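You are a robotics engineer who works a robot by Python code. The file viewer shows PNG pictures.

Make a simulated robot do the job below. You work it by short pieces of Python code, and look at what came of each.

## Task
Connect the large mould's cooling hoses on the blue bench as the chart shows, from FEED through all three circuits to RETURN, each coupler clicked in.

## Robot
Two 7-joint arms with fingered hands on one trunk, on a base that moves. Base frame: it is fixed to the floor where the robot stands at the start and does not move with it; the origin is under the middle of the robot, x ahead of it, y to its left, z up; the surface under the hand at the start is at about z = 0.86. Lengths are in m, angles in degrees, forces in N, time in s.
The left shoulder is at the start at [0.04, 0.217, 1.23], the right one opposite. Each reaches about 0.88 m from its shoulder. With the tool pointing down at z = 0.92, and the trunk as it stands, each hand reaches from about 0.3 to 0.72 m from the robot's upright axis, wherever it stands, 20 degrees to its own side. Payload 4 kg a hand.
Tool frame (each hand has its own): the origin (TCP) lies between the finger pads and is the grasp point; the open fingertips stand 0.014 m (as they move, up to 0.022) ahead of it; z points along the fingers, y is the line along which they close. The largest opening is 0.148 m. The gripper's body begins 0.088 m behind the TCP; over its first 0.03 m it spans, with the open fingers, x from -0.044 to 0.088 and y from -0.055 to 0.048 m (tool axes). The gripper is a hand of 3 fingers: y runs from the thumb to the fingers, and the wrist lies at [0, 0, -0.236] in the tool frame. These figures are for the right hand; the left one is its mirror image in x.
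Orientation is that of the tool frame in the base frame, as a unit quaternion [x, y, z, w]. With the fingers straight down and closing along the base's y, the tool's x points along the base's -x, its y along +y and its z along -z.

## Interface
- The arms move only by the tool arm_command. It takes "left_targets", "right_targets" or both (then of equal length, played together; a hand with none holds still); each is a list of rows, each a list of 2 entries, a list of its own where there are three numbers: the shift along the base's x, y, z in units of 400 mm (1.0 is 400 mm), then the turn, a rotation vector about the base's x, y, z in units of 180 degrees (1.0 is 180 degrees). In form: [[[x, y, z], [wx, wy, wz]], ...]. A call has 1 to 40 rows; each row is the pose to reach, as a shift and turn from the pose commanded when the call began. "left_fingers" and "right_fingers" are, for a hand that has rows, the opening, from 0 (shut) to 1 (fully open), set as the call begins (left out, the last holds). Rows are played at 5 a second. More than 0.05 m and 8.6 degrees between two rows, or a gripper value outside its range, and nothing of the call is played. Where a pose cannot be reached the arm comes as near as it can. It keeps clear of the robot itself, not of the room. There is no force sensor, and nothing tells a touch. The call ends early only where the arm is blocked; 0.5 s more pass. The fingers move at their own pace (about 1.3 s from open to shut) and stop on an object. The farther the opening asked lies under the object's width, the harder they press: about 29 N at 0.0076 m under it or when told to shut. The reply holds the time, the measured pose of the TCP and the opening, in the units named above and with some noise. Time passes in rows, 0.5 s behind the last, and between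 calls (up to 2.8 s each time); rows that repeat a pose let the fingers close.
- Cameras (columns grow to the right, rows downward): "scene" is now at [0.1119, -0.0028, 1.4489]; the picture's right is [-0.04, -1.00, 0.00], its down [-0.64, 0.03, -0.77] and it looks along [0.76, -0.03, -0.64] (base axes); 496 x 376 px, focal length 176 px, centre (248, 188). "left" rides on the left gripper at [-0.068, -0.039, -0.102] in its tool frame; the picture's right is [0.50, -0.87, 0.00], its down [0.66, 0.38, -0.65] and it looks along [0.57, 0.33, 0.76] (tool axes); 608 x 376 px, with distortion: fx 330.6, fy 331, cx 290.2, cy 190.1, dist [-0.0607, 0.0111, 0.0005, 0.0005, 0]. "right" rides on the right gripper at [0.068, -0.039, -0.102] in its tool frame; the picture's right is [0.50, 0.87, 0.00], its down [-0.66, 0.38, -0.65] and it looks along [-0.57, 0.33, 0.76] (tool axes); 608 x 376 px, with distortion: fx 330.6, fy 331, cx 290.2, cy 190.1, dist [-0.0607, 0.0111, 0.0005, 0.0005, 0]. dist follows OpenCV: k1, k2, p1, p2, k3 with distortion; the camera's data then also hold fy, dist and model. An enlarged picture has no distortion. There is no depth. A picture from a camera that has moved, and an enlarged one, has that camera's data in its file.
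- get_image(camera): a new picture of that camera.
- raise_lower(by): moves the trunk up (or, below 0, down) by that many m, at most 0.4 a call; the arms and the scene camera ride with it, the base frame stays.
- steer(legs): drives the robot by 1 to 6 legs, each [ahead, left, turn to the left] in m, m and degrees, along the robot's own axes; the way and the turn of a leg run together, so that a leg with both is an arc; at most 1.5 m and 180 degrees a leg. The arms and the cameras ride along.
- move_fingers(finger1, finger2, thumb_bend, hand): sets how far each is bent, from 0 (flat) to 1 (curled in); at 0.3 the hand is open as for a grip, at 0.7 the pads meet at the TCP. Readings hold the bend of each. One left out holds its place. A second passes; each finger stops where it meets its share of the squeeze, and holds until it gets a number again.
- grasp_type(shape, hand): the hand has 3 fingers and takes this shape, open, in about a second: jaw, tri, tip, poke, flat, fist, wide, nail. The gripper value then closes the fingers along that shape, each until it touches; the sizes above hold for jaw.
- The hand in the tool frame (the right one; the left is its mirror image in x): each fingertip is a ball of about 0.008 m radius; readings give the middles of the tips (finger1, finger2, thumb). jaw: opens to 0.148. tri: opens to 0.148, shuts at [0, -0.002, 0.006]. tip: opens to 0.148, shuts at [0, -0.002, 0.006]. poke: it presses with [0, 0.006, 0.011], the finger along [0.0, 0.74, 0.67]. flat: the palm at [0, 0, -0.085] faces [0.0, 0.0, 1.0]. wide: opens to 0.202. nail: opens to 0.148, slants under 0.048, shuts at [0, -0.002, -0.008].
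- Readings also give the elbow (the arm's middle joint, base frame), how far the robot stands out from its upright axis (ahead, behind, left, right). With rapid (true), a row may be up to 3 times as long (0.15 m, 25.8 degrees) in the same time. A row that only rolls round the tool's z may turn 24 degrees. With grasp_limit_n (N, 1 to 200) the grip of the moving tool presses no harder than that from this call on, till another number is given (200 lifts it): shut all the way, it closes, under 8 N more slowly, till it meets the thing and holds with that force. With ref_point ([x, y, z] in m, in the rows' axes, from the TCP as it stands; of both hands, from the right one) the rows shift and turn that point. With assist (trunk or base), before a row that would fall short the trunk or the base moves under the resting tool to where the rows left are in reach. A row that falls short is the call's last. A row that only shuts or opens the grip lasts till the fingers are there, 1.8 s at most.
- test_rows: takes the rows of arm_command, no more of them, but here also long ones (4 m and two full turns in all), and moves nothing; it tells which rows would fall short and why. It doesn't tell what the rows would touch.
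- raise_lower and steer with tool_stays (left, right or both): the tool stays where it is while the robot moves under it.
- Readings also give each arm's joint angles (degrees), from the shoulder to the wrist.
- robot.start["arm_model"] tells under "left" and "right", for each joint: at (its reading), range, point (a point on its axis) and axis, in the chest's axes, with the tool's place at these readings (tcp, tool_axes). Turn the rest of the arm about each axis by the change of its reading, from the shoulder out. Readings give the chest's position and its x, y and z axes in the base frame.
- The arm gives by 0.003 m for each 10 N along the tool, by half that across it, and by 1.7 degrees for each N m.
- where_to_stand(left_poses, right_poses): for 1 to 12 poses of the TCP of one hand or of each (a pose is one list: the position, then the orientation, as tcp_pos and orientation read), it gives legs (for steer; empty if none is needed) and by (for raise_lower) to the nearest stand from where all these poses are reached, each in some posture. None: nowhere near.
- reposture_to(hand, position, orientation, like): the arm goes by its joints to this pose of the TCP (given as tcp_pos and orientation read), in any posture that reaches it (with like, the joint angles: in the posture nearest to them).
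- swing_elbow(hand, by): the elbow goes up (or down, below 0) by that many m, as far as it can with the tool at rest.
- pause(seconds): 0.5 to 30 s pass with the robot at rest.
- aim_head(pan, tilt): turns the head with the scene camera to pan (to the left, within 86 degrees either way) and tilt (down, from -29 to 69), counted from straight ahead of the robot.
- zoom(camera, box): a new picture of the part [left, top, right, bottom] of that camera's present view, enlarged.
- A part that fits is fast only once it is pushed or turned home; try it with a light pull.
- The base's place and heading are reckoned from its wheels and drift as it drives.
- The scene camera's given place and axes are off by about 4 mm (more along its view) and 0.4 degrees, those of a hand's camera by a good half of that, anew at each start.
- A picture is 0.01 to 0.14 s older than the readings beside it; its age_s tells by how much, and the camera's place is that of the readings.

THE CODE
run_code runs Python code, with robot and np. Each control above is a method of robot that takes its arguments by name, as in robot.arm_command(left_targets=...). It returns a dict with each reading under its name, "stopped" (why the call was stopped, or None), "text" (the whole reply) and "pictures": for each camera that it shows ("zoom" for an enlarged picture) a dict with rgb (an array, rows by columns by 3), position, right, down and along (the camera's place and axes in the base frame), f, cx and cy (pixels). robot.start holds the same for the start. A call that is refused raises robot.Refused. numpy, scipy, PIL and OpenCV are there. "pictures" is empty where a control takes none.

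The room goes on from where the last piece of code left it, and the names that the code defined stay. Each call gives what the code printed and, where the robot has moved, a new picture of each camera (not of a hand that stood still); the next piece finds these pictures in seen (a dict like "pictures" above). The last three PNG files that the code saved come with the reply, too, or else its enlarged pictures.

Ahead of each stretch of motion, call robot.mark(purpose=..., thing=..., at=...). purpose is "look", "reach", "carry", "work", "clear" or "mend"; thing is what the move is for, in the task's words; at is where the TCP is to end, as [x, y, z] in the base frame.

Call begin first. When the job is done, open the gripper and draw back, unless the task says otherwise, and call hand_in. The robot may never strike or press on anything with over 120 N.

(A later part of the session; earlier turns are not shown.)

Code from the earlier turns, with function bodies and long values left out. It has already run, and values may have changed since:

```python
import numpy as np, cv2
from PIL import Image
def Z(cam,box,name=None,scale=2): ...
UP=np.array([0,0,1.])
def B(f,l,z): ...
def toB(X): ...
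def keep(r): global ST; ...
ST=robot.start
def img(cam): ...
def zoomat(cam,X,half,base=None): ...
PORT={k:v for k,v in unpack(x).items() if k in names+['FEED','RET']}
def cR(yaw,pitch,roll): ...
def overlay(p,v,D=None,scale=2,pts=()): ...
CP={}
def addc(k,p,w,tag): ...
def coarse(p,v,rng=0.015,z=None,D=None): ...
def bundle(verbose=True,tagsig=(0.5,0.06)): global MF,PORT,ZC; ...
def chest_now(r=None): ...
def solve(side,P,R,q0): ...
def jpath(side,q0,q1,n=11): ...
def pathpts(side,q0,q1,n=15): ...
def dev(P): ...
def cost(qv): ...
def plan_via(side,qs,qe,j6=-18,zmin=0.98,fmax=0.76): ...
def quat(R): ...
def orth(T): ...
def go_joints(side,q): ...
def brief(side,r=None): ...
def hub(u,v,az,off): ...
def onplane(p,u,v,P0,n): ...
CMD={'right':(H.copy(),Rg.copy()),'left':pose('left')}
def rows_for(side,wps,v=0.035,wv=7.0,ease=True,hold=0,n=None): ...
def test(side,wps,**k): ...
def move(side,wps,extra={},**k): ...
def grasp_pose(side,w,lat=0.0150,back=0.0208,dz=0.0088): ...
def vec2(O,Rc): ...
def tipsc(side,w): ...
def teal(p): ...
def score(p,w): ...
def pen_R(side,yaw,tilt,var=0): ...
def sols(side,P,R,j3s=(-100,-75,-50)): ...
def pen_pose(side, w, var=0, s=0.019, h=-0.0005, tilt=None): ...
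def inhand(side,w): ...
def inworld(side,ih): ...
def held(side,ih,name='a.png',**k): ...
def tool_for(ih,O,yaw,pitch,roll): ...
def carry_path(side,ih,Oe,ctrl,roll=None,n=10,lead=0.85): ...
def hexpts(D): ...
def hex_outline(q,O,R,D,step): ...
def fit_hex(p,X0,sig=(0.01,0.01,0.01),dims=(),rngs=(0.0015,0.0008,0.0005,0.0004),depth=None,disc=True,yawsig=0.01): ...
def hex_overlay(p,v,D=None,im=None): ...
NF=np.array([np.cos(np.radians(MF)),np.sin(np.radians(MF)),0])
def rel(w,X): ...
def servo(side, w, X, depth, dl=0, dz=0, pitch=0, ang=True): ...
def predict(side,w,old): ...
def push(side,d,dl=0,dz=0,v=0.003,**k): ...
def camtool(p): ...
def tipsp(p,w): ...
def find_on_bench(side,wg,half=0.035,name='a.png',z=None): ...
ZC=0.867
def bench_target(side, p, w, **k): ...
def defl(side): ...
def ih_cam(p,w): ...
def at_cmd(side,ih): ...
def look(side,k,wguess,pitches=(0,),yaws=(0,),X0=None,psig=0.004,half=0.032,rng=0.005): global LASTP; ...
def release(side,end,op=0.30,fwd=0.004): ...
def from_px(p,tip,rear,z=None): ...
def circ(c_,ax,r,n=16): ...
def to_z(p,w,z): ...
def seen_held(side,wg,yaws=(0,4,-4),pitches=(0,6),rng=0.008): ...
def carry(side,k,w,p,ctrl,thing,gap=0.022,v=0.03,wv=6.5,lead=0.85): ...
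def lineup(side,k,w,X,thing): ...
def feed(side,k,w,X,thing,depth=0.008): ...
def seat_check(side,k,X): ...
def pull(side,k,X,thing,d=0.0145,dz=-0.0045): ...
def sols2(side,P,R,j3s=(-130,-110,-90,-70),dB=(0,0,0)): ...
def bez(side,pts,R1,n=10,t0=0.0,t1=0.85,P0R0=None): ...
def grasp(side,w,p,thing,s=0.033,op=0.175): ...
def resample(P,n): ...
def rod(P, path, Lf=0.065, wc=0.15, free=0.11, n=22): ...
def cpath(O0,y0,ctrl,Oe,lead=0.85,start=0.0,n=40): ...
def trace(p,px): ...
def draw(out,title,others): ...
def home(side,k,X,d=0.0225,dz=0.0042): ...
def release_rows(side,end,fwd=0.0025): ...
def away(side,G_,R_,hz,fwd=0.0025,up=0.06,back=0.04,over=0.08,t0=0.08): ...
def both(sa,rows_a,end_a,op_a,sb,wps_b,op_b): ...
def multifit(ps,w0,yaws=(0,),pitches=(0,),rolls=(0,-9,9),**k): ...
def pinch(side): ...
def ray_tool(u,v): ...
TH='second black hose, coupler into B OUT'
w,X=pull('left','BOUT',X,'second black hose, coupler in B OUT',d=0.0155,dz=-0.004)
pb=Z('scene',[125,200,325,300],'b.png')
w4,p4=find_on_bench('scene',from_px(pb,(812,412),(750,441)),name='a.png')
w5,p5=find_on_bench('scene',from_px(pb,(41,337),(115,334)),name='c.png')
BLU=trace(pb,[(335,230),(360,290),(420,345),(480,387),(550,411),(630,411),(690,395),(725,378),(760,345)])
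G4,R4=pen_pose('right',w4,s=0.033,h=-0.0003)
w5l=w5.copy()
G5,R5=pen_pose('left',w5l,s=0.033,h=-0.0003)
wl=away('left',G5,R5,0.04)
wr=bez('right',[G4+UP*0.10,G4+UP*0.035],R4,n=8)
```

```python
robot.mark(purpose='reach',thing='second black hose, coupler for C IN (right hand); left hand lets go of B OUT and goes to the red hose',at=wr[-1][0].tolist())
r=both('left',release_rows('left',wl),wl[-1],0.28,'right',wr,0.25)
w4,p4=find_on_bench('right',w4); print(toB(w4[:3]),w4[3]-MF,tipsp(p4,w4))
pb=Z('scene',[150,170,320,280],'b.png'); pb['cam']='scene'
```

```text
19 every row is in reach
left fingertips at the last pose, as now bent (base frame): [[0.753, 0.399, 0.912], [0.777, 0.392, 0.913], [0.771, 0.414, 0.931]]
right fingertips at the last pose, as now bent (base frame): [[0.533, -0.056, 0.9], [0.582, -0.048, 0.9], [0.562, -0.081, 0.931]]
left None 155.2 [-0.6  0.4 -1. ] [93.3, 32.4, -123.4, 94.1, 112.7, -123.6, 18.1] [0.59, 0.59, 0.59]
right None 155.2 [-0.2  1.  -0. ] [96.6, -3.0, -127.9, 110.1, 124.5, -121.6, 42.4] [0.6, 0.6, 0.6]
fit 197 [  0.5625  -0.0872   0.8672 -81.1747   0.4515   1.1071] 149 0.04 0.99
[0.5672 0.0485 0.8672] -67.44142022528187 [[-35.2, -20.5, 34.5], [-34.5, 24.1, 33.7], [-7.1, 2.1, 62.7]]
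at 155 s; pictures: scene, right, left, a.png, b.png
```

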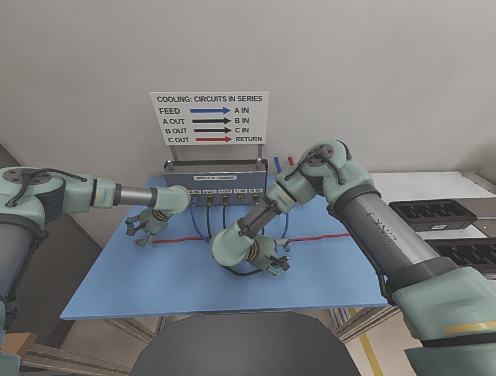

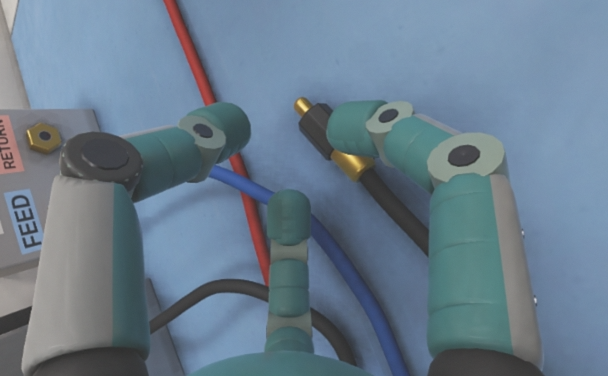

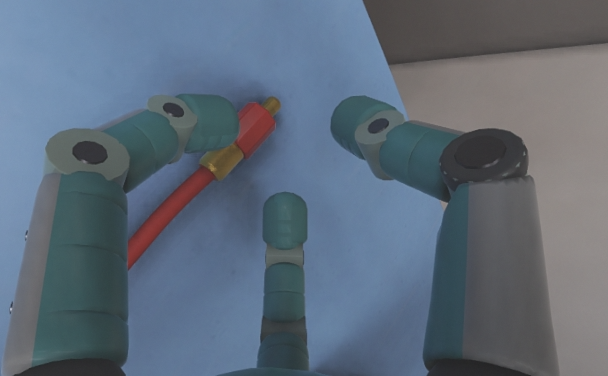

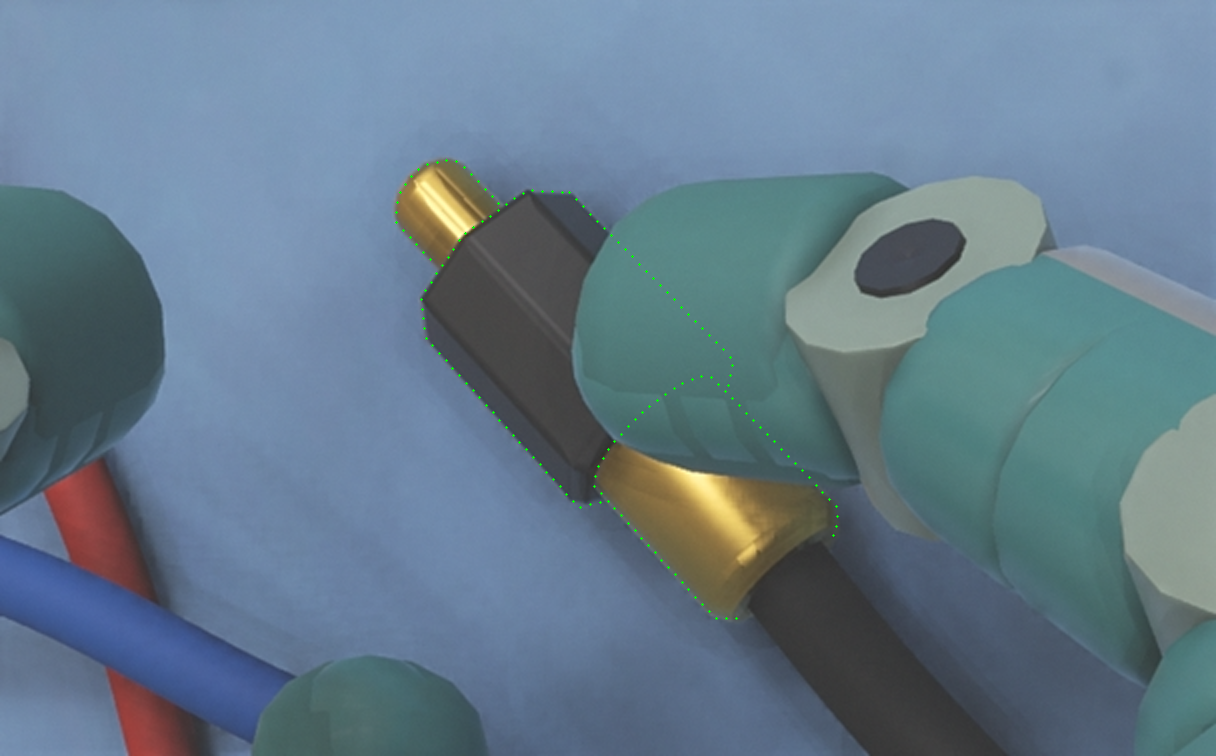

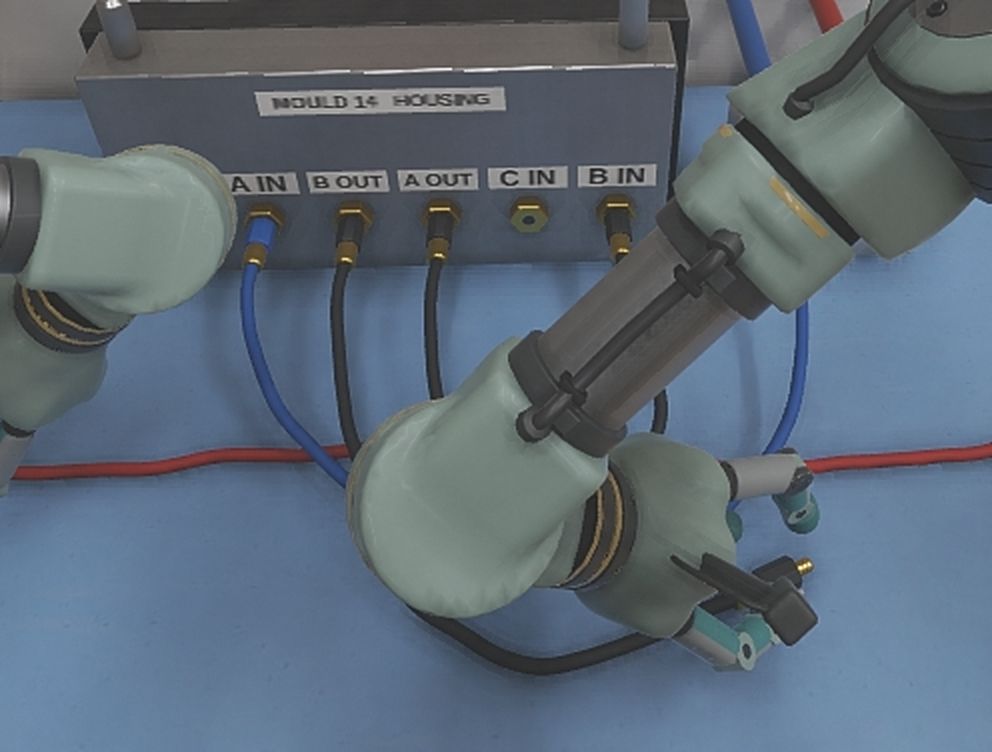

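```python
def grasp(side,w,p,thing,s=0.033,op=0.175,h=-0.0003):
    w=to_z(p,w,ZC)
    G,Rp=bench_target(side,p,w,s=s,h=h)
    robot.mark(purpose='reach',thing=thing,at=G.tolist())
    r=move(side,[(G,Rp)],v=0.009,extra={side+'_fingers':op})
    w,p=find_on_bench(side,w); tp=tipsp(p,w); print(tp,(toB(camtool(p)[0]-CMD[side][0])*1e3).round(1))
    if abs(tp[0][1]+tp[1][1])<7 and (tp[0][2]+tp[1][2])/2<2.8 and abs(tp[0][1]-tp[1][1])<44 and -37<(tp[0][0]+tp[1][0])/2<-29:
        pinch(side)
        wg=w.copy(); wg[:3]+=cR(*w[3:6])[:,0]*0.005+UP*0.004
        w,p=seen_held(side,wg); print(ST[side+'_fingertips'])
    else: print('NOT pinched')
    return w,p
TH='second black hose, coupler into C IN'
w,p=grasp('right',w4,p4,'second black hose, coupler for C IN')
```

```text
right 5 rows; t 156.7 stopped None | off mm (f,l,z) [0.5 0.2 0.3] deg [-0.28 -0.11  0.06] q [92.0, -3.4, -130.0, 106.9, 120.2, -120.8, 42.1] bend [0.63, 0.64, 0.62]
fit 187 [  0.5628  -0.0869   0.8676 -82.186    0.4712  -0.4732] 149 0.41 0.94
[[-31.3, -18.1, 1.3], [-32.8, 17.1, 1.3], [-10.1, -0.0, 23.1]] [1.5 0.9 0.2]
close 158.0 [-0.0013 -0.0048] 0.0258 [0.64, 0.67, 0.62]
uneven
137.0 [  0.5655  -0.0851   0.8679 -75.7252   2.5161   0.2601] 111 0.13 0.95 sd [0.0003 0.0003 0.0004 0.336  0.6071 2.5877]
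tips [[-31.5, -13.7, 1.7], [-31.1, 12.1, 0.8], [-8.1, -1.6, 23.1]]
[[0.0148, 0.01, 0.0063], [-0.011, 0.0119, 0.0053], [0.0007, -0.0209, 0.0061]]
at 158 s; pictures: scene, right, a.png
```

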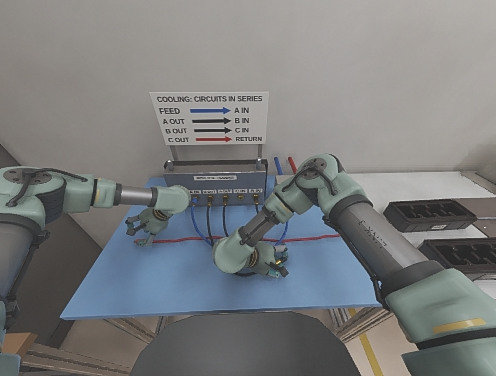

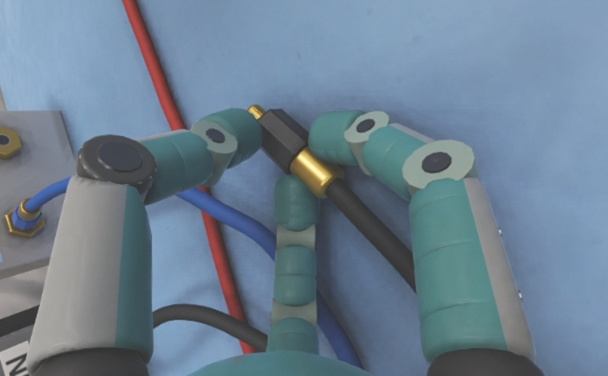

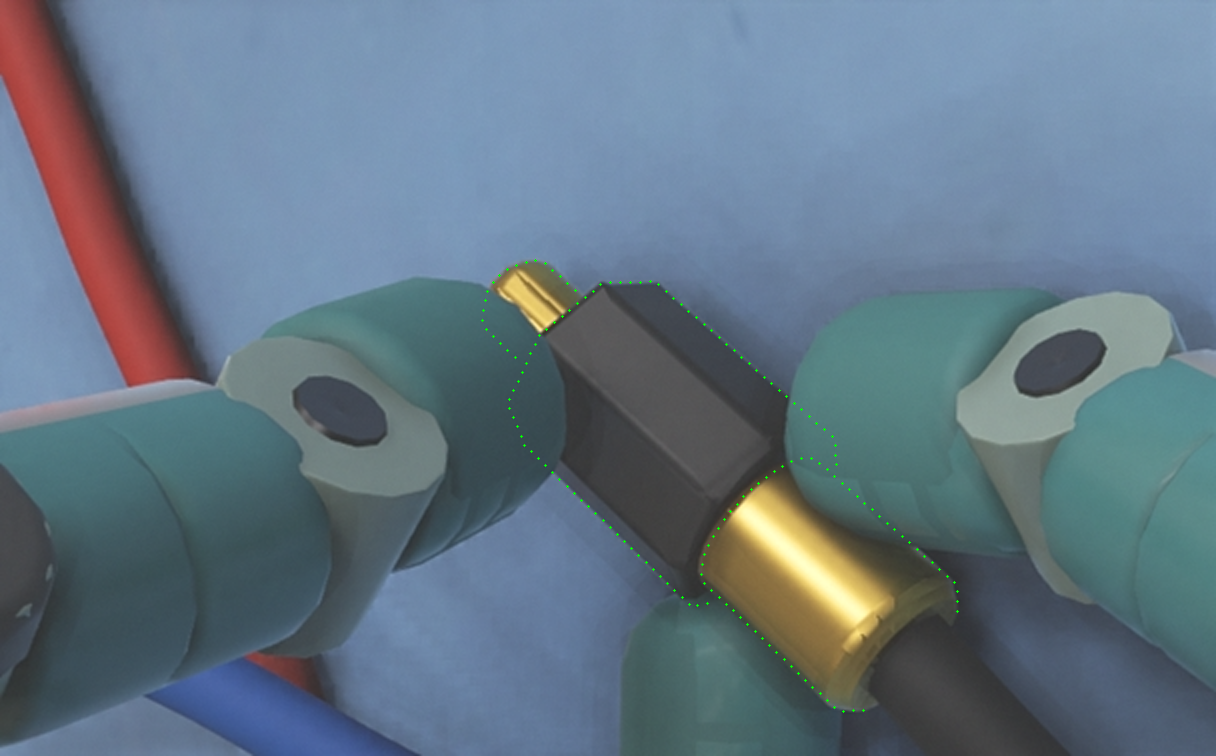

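```python
r=keep(robot.move_fingers(finger1=0.9,finger2=0.9,hand='right')); print(defl('right'),ST['right_bend'],ST['right_fingertips'])
wg=w.copy(); wg[:3]+=cR(*w[3:6])[:,0]*0.004+UP*0.004
w,p=seen_held('right',wg)
```

```text
(array([0.0019, 0.0027]), np.float64(0.0247)) [0.65, 0.71, 0.63] [[0.0149, 0.0064, 0.0064], [-0.0098, 0.0025, 0.0028], [-0.0003, -0.0221, 0.0062]]
112.6 [  0.5616  -0.0889   0.8725 -81.1855   2.058   20.7499] 114 0.32 0.91 sd [0.0003 0.0003 0.0004 0.3408 0.4753 1.7532]
tips [[-30.8, -12.3, 3.4], [-30.6, 12.7, -0.5], [-10.6, 9.1, 16.7]]
at 159 s; pictures: scene, a.png
```

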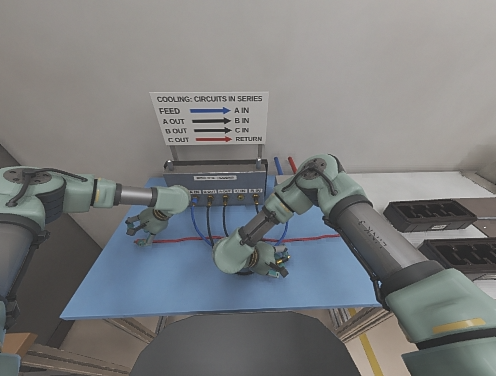

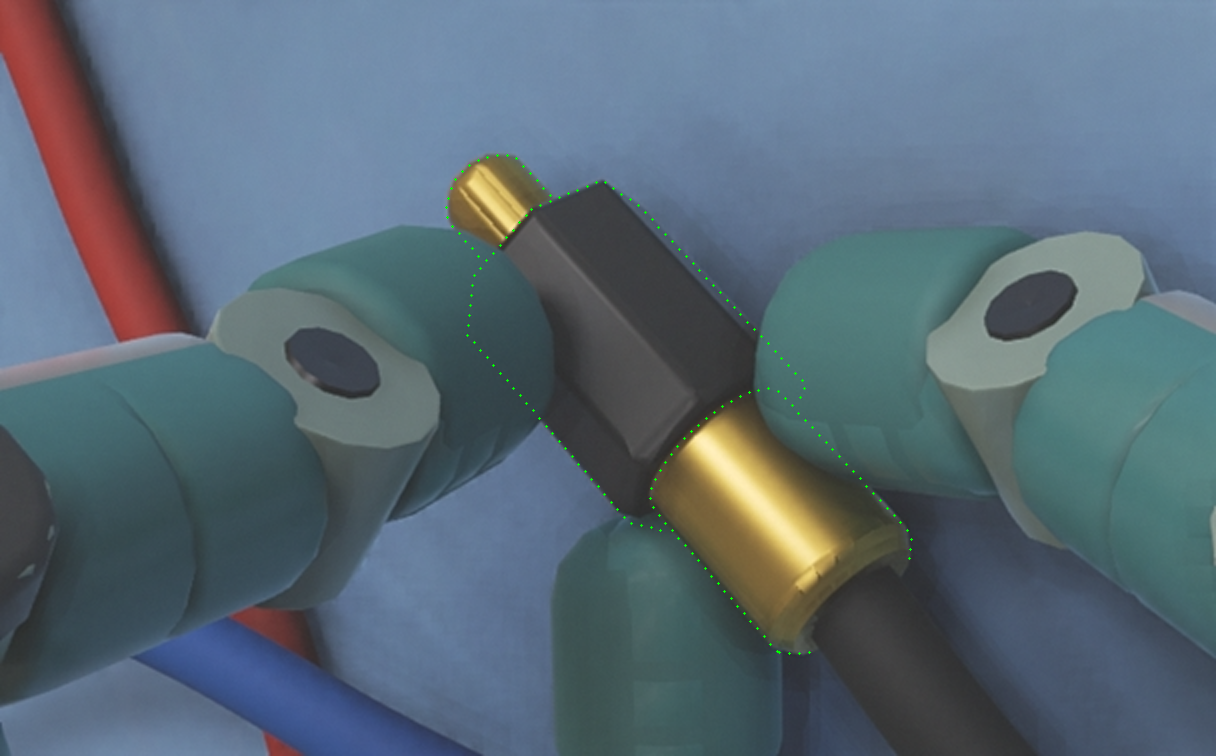

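```python
r=keep(robot.move_fingers(finger1=0.9,hand='right')); print(defl('right'),ST['right_bend'],ST['right_fingertips'])
wg=w.copy(); wg[5]=10
p=zoomat('right',wg[:3]-cR(*wg[3:6])[:,0]*0.012,0.033); p['mask']=teal(p)
w=multifit([p],wg,yaws=(0,3,-3),pitches=(0,4),rolls=(0,-9,9),sig=(0.01,0.01,0.01,10,10,10),rng=0.006,top=3); print('tips',tipsp(p,w))
Image.fromarray(overlay(p,w)).save('a.png')
```

```text
(array([0.0035, 0.0016]), np.float64(0.025)) [0.67, 0.69, 0.63] [[0.0141, 0.0041, 0.0049], [-0.0109, 0.0044, 0.0038], [-0.0008, -0.0224, 0.0075]]
122.8 [  0.5655  -0.0884   0.8727 -77.1417   3.4919   3.4901] 99 0.13 0.95 sd [0.0003 0.0003 0.0004 0.3393 0.558  3.1931]
122.0 [  0.5655  -0.0883   0.8729 -77.1172   3.4607   3.373 ] 99 0.1 0.94 sd [0.0003 0.0003 0.0004 0.3412 0.5563 3.1735]
121.8 [  0.5655  -0.0884   0.8728 -77.1346   3.5268   3.8829] 100 0.13 0.95 sd [0.0003 0.0003 0.0004 0.3449 0.5534 3.1453]
tips [[-31.3, -13.3, 2.9], [-30.5, 11.7, 1.9], [-9.1, 1.1, 18.1]]
at 160 s; pictures: scene, a.png
```

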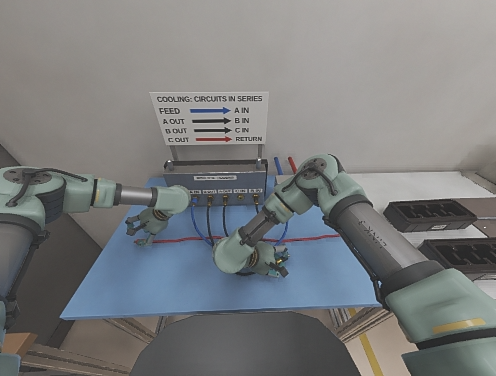

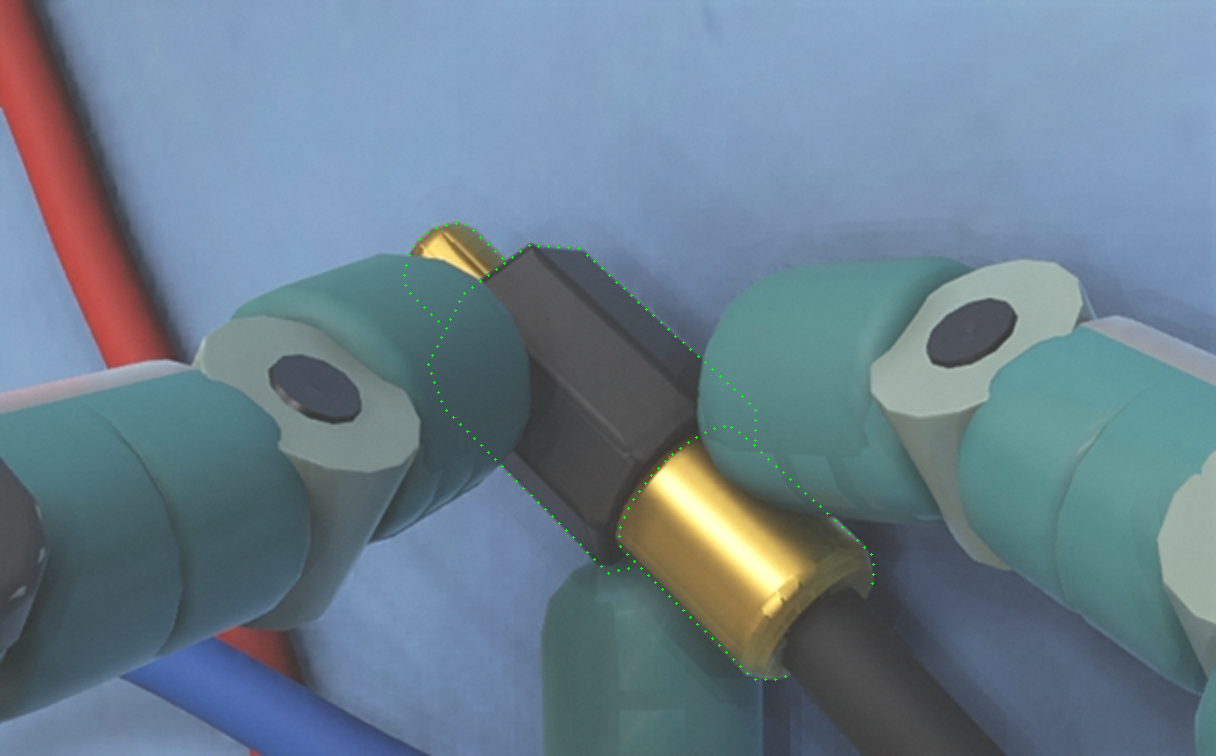

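```python
r=keep(robot.move_fingers(finger1=0.9,finger2=0.9,hand='right')); print(defl('right'),ST['right_bend'],ST['right_fingertips'])
w,p=seen_held('right',w,rng=0.005)
ih=ih_cam(p,w); Oe=PORT['CIN']-NF*0.034
wlft=CMD['left'][0]+CMD['left'][1]@np.array([0,0,-0.236]); print('left wrist',toB(wlft))
ctrl=[B(0.575,0.07,0.985),B(0.68,0.206,0.975)]
wps=carry_path('right',ih,Oe,ctrl,n=12,lead=0.85)
for P_,R_ in wps:
    wl_=P_+R_@np.array([0,0,-0.236]); print(toB(P_+R_@ih[0]).round(3),toB(wl_).round(3),round(np.linalg.norm(wl_-wlft),3))
test('right',wps,v=0.03,wv=6.5)
```

```text
(array([0.005 , 0.0043]), np.float64(0.0244)) [0.68, 0.7, 0.63] [[0.0145, 0.0026, 0.0049], [-0.0099, 0.0007, 0.0028], [0.0007, -0.023, 0.0066]]
120.0 [  0.5654  -0.0897   0.8737 -78.0814   0.8042   8.745 ] 96 0.23 0.97 sd [0.0003 0.0003 0.0004 0.3501 0.5054 3.1844]
tips [[-31.3, -13.8, 2.9], [-30.2, 10.7, 1.9], [-11.5, 1.4, 17.8]]
left wrist [0.6506 0.3961 1.0834]
[0.573 0.054 0.899] [0.474 0.23  1.069] 0.242
[0.58  0.066 0.92 ] [0.463 0.23  1.09 ] 0.251
[0.591 0.081 0.936] [0.456 0.231 1.106] 0.256
[0.605 0.098 0.947] [0.454 0.233 1.118] 0.258
[0.621 0.116 0.955] [0.457 0.233 1.125] 0.256
[0.64  0.135 0.959] [0.465 0.233 1.13 ] 0.251
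[0.662 0.153 0.959] [0.477 0.231 1.13 ] 0.244
[0.685 0.17  0.957] [0.492 0.227 1.127] 0.236
[0.71  0.184 0.951] [0.512 0.22  1.122] 0.227
[0.735 0.196 0.942] [0.535 0.21  1.113] 0.221
[0.762 0.203 0.931] [0.562 0.213 1.102] 0.205
[0.789 0.206 0.918] [0.589 0.215 1.089] 0.191
13 rows: every row is in reach
right fingertips at the last pose, as now bent (base frame): [[0.783, 0.007, 0.919], [0.789, 0.031, 0.921], [0.805, 0.015, 0.936]]
at 161 s; pictures: scene, a.png
```

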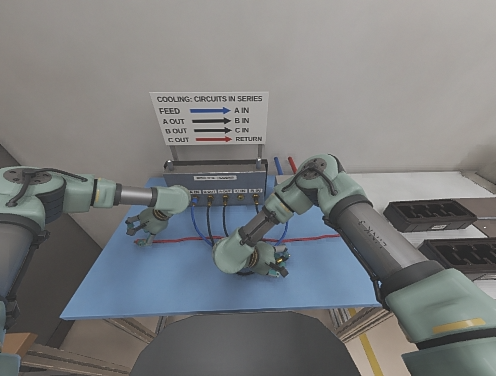

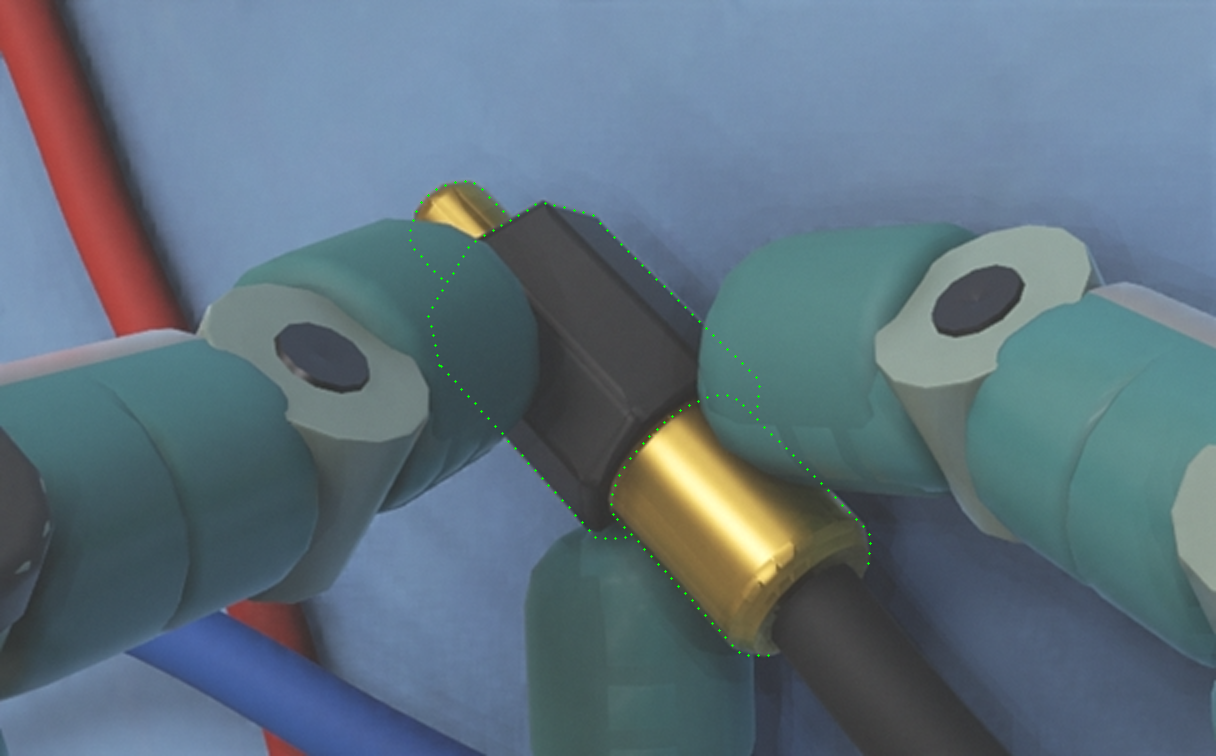

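```python
w,X=carry('right','CIN',w,p,ctrl,TH,v=0.027,wv=6.0)
```

```text
14 rows: every row is in reach
right fingertips at the last pose, as now bent (base frame): [[0.783, 0.007, 0.919], [0.789, 0.031, 0.921], [0.805, 0.015, 0.936]]
right 14 rows; t 164.1 stopped None | off mm (f,l,z) [ 1.8  0.8 -0.1] deg [-0.07  0.24 -0.01] q [79.7, 9.8, -101.4, 93.9, 61.8, -97.0, -52.3] bend [0.68, 0.7, 0.63]
t 164.1 stopped None tcp [0.7864, 0.0215, 0.9237] B [0.7589 0.2071 0.9237] q [79.7, 9.8, -101.4, 93.9, 61.8, -97.0, -52.3] w 0.0138 bend [0.68, 0.7, 0.63] tips [[0.0145, 0.0026, 0.0049], [-0.0099, 0.0007, 0.0028], [0.0007, -0.023, 0.0066]] chest [0.1895, 0.1588, 1.2267]
128.0 [  0.8172   0.0127   0.9179 -12.7809  -0.8033   8.0626] 95 0.1 1.0 sd [0.0004 0.0002 0.0004 0.2931 0.4603 3.1638]
port seen - known (f,l,z) mm [-0.5 -0.2  1.6] 205 0.33 1.0 | cam tool - cmd [ 1.7 -0.2  0.3]
tip - port (in,left,up) mm [-19.9   0.4  -1.7] yaw 1.0 pitch -0.8 roll 8.1 tips [[-31.5, -13.6, 2.4], [-30.0, 10.9, 1.7], [-11.7, 1.2, 17.8]]
at 164 s; pictures: scene, right, a.png
```

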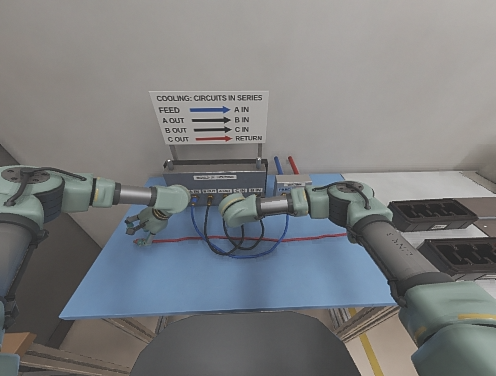

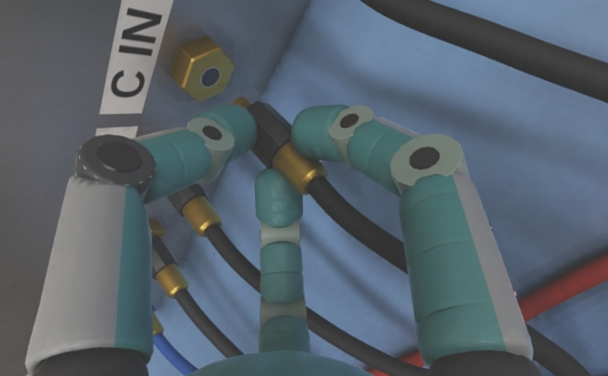

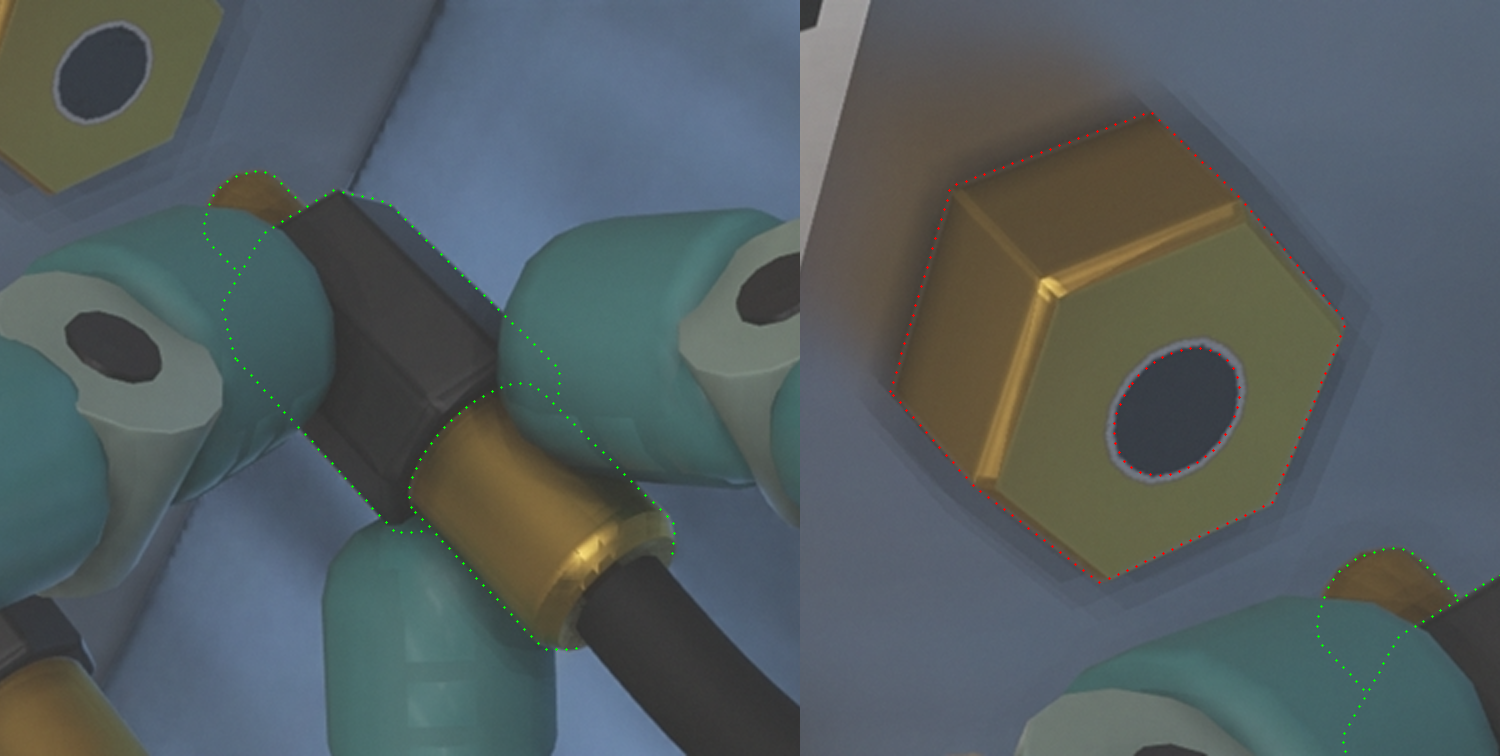

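```python
w,X=lineup('right','CIN',w,X,TH)
Image.open('a.png').save('a0.png')
if np.hypot(*rel(w,X)[1:])<1.6 and abs(w[3]-MF)<3 and abs(w[4])<3:
    w,X=feed('right','CIN',w,X,TH,depth=0.006)
```

```text
right 4 rows; t 165.6 stopped None | off mm (f,l,z) [ 1.3 -0.9 -0.1] deg [-0.15  0.23  0.25] q [79.7, 8.9, -101.2, 90.1, 60.6, -94.8, -54.4] bend [0.68, 0.7, 0.63]
124.4 [  0.8329   0.0098   0.9189 -13.4897   0.0863   7.4139] 96 0.4 1.0 sd [0.0004 0.0002 0.0004 0.296  0.4808 3.2159]
port seen - known (f,l,z) mm [-0.6  0.9  0.6] 132 0.3 1.0 | cam tool - cmd [ 0.5  0.5 -0. ]
tip - port (in,left,up) mm [-3.9 -0.   0.6] yaw 0.2 pitch 0.1 roll 7.4 tips [[-31.7, -13.7, 2.5], [-30.2, 10.8, 2.1], [-11.8, 0.9, 18.0]]
right 3 rows; t 166.6 stopped None | off mm (f,l,z) [-1.9 -0.8  2.3] deg [-0.14  0.32  0.07] q [79.8, 8.3, -100.9, 87.7, 60.7, -93.5, -55.9] bend [0.68, 0.7, 0.63]
119.5 [  0.8396   0.0084   0.9191 -13.3264  -2.461    6.5305] 95 0.11 0.97 sd [0.0004 0.0002 0.0004 0.3008 0.4861 3.0317]
port seen - known (f,l,z) mm [-0.4  1.   1.2] 73 0.09 1.0 | cam tool - cmd [-1.6  1.   1.3]
tip - port (in,left,up) mm [ 2.8  0.2 -0.4] yaw 0.4 pitch -2.5 roll 6.5 tips [[-30.8, -13.3, 1.6], [-30.4, 12.4, 0.5], [-11.5, 1.0, 18.1]]
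at 167 s; pictures: scene, right, a0.png, a.png
```

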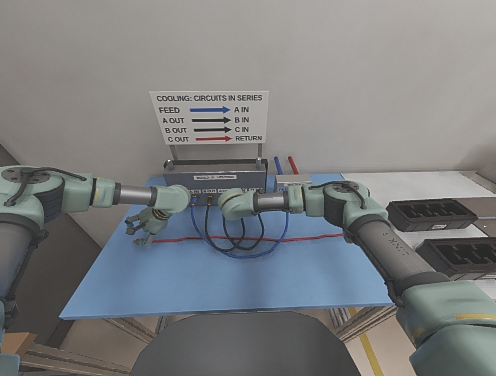

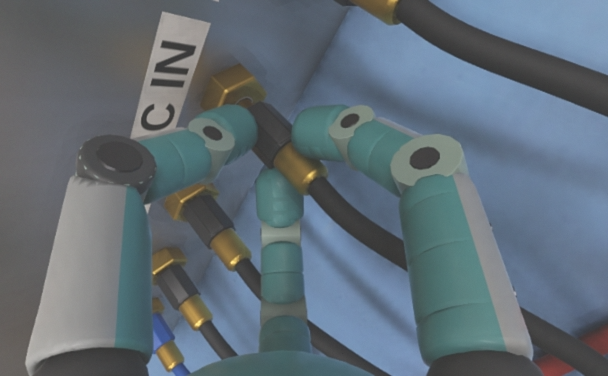

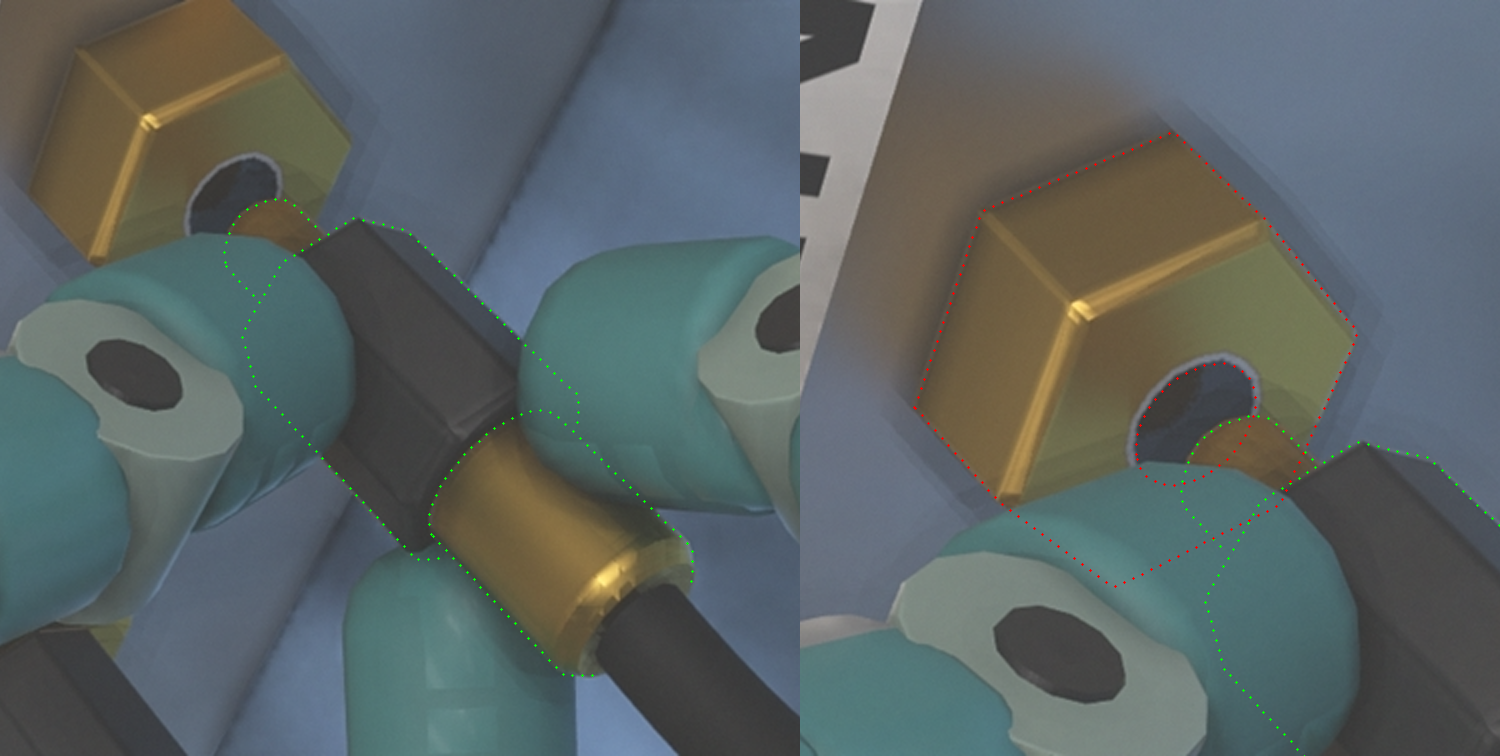

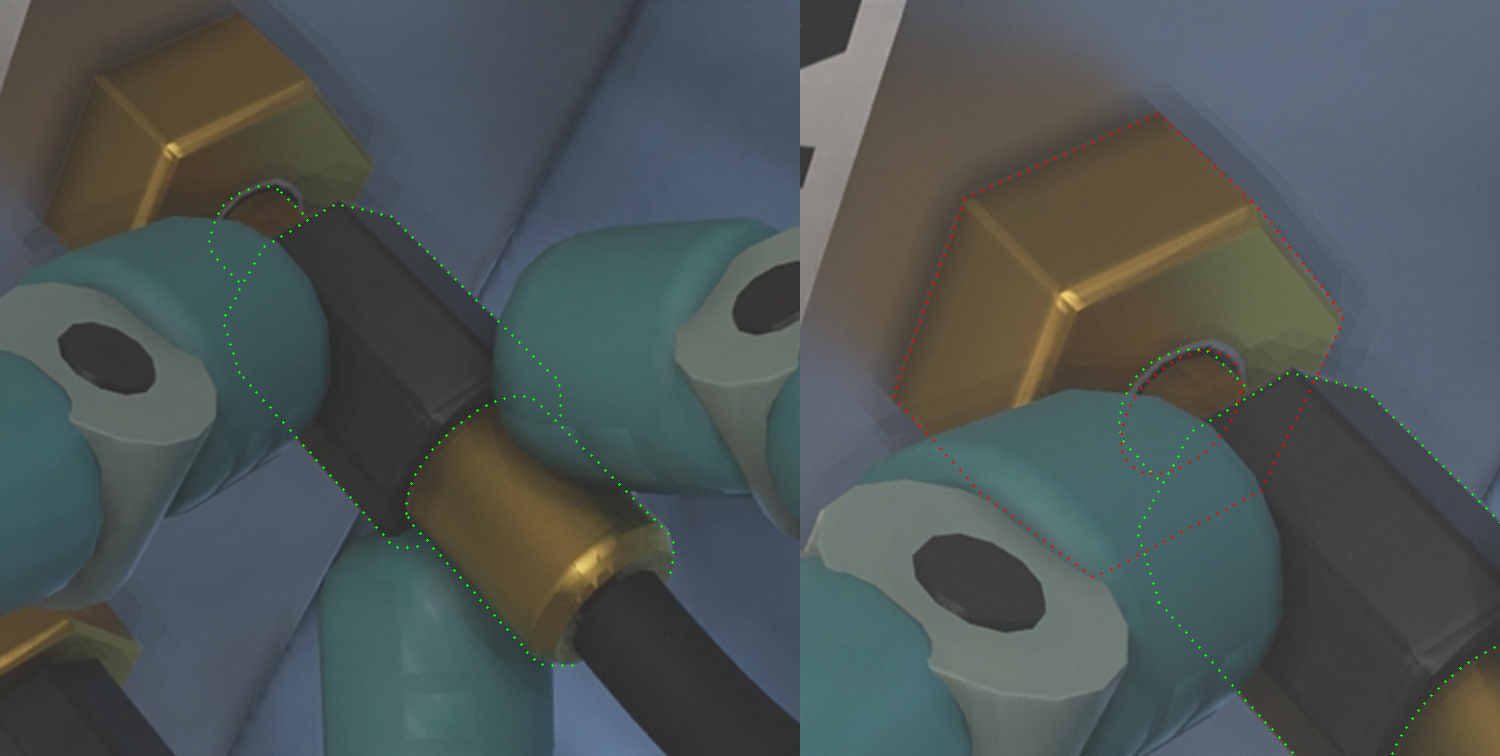

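```python
robot.mark(purpose='work',thing=TH,at=(CMD['right'][0]+NF*0.0225+UP*0.0042).tolist())
w,X=home('right','CIN',X)
```

```text
right 7 rows; t 168.3 stopped None | off mm (f,l,z) [-10.3   1.   -0.9] deg [0.18 0.86 0.15] q [80.0, 7.2, -100.3, 82.9, 61.0, -89.6, -60.5] bend [0.66, 0.7, 0.63]
[[0.0162, 0.0058, 0.0055], [-0.0091, 0.0061, 0.002], [-0.0003, -0.0201, 0.006]]
score 98 tip - port [12.7  0.1 -0.1] yaw -0.2 pitch 0.2 tips [[-29.1, -13.4, 3.1], [-30.1, 12.1, 1.4], [-9.4, 4.4, 18.6]] arm off [-10.1   1.9  -1.4]
at 168 s; pictures: scene, right, a.png
```

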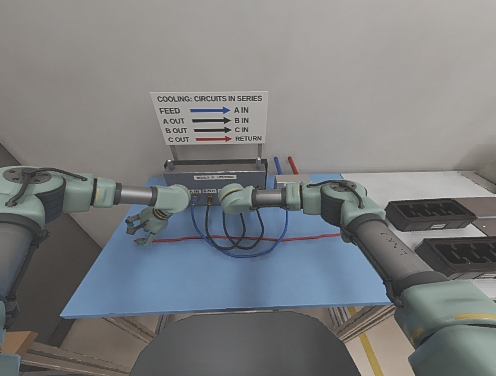

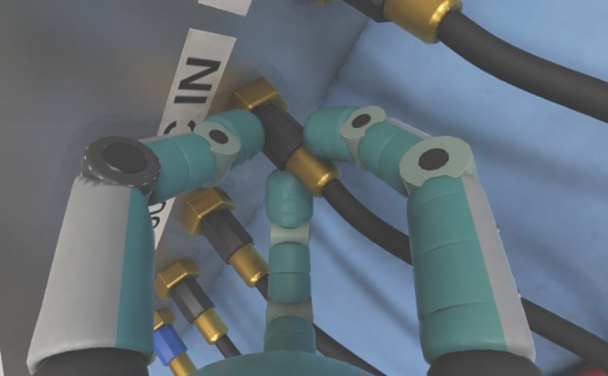

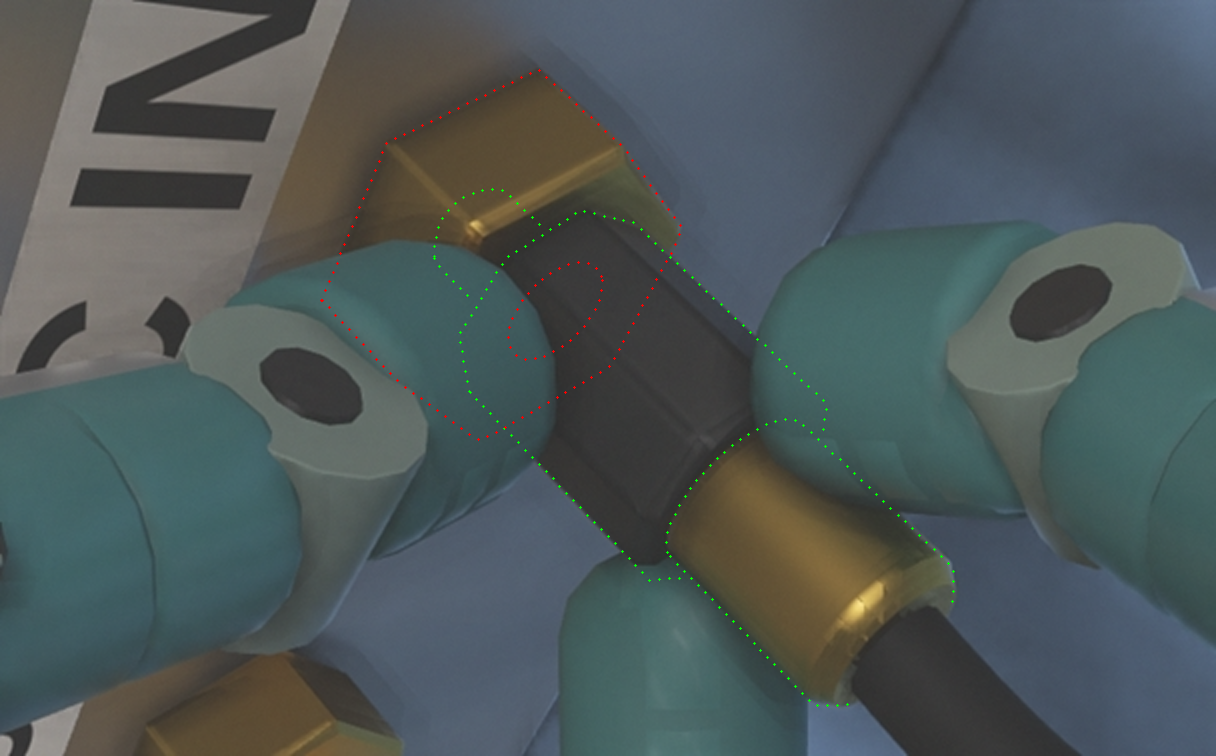

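```python
w,X=pull('right','CIN',X,'second black hose, coupler in C IN',d=0.016,dz=-0.004)
pb=Z('scene',[125,170,385,310],'b.png'); pb['cam']='scene'
w5,p5=find_on_bench('left',w5l,name='c.png'); print(toB(w5[:3]),w5[3]-MF,tipsp(p5,w5)); print(toB(CP['redR'][:3]),CP['redR'][3]-MF)
```

```text
right 3 rows; t 169.4 stopped None | off mm (f,l,z) [ 0.4 -0.9  0.3] deg [-0.17  0.11  0.05] q [79.7, 8.0, -100.6, 85.9, 60.1, -91.9, -57.6] bend [0.68, 0.7, 0.63]
score 93 tip - port [11.5  0.3 -0.7] yaw 1.1 pitch -2.7 tips [[-31.0, -11.8, 4.3], [-30.1, 12.5, 0.1], [-11.6, 2.8, 17.7]] arm off [2.  1.1 1. ]
fit 208 [ 0.772   0.4229  0.868  76.7075  0.3592 -0.4682] 163 0.09 0.99
[0.6498 0.5937 0.868 ] 90.4408278210601 [[-34.7, 23.2, 37.1], [-36.1, -25.4, 37.6], [-5.3, -3.2, 67.8]]
[ 0.6562 -0.2888  0.8678] -89.88469572584653
at 169 s; pictures: scene, right, a.png, b.png, c.png
```

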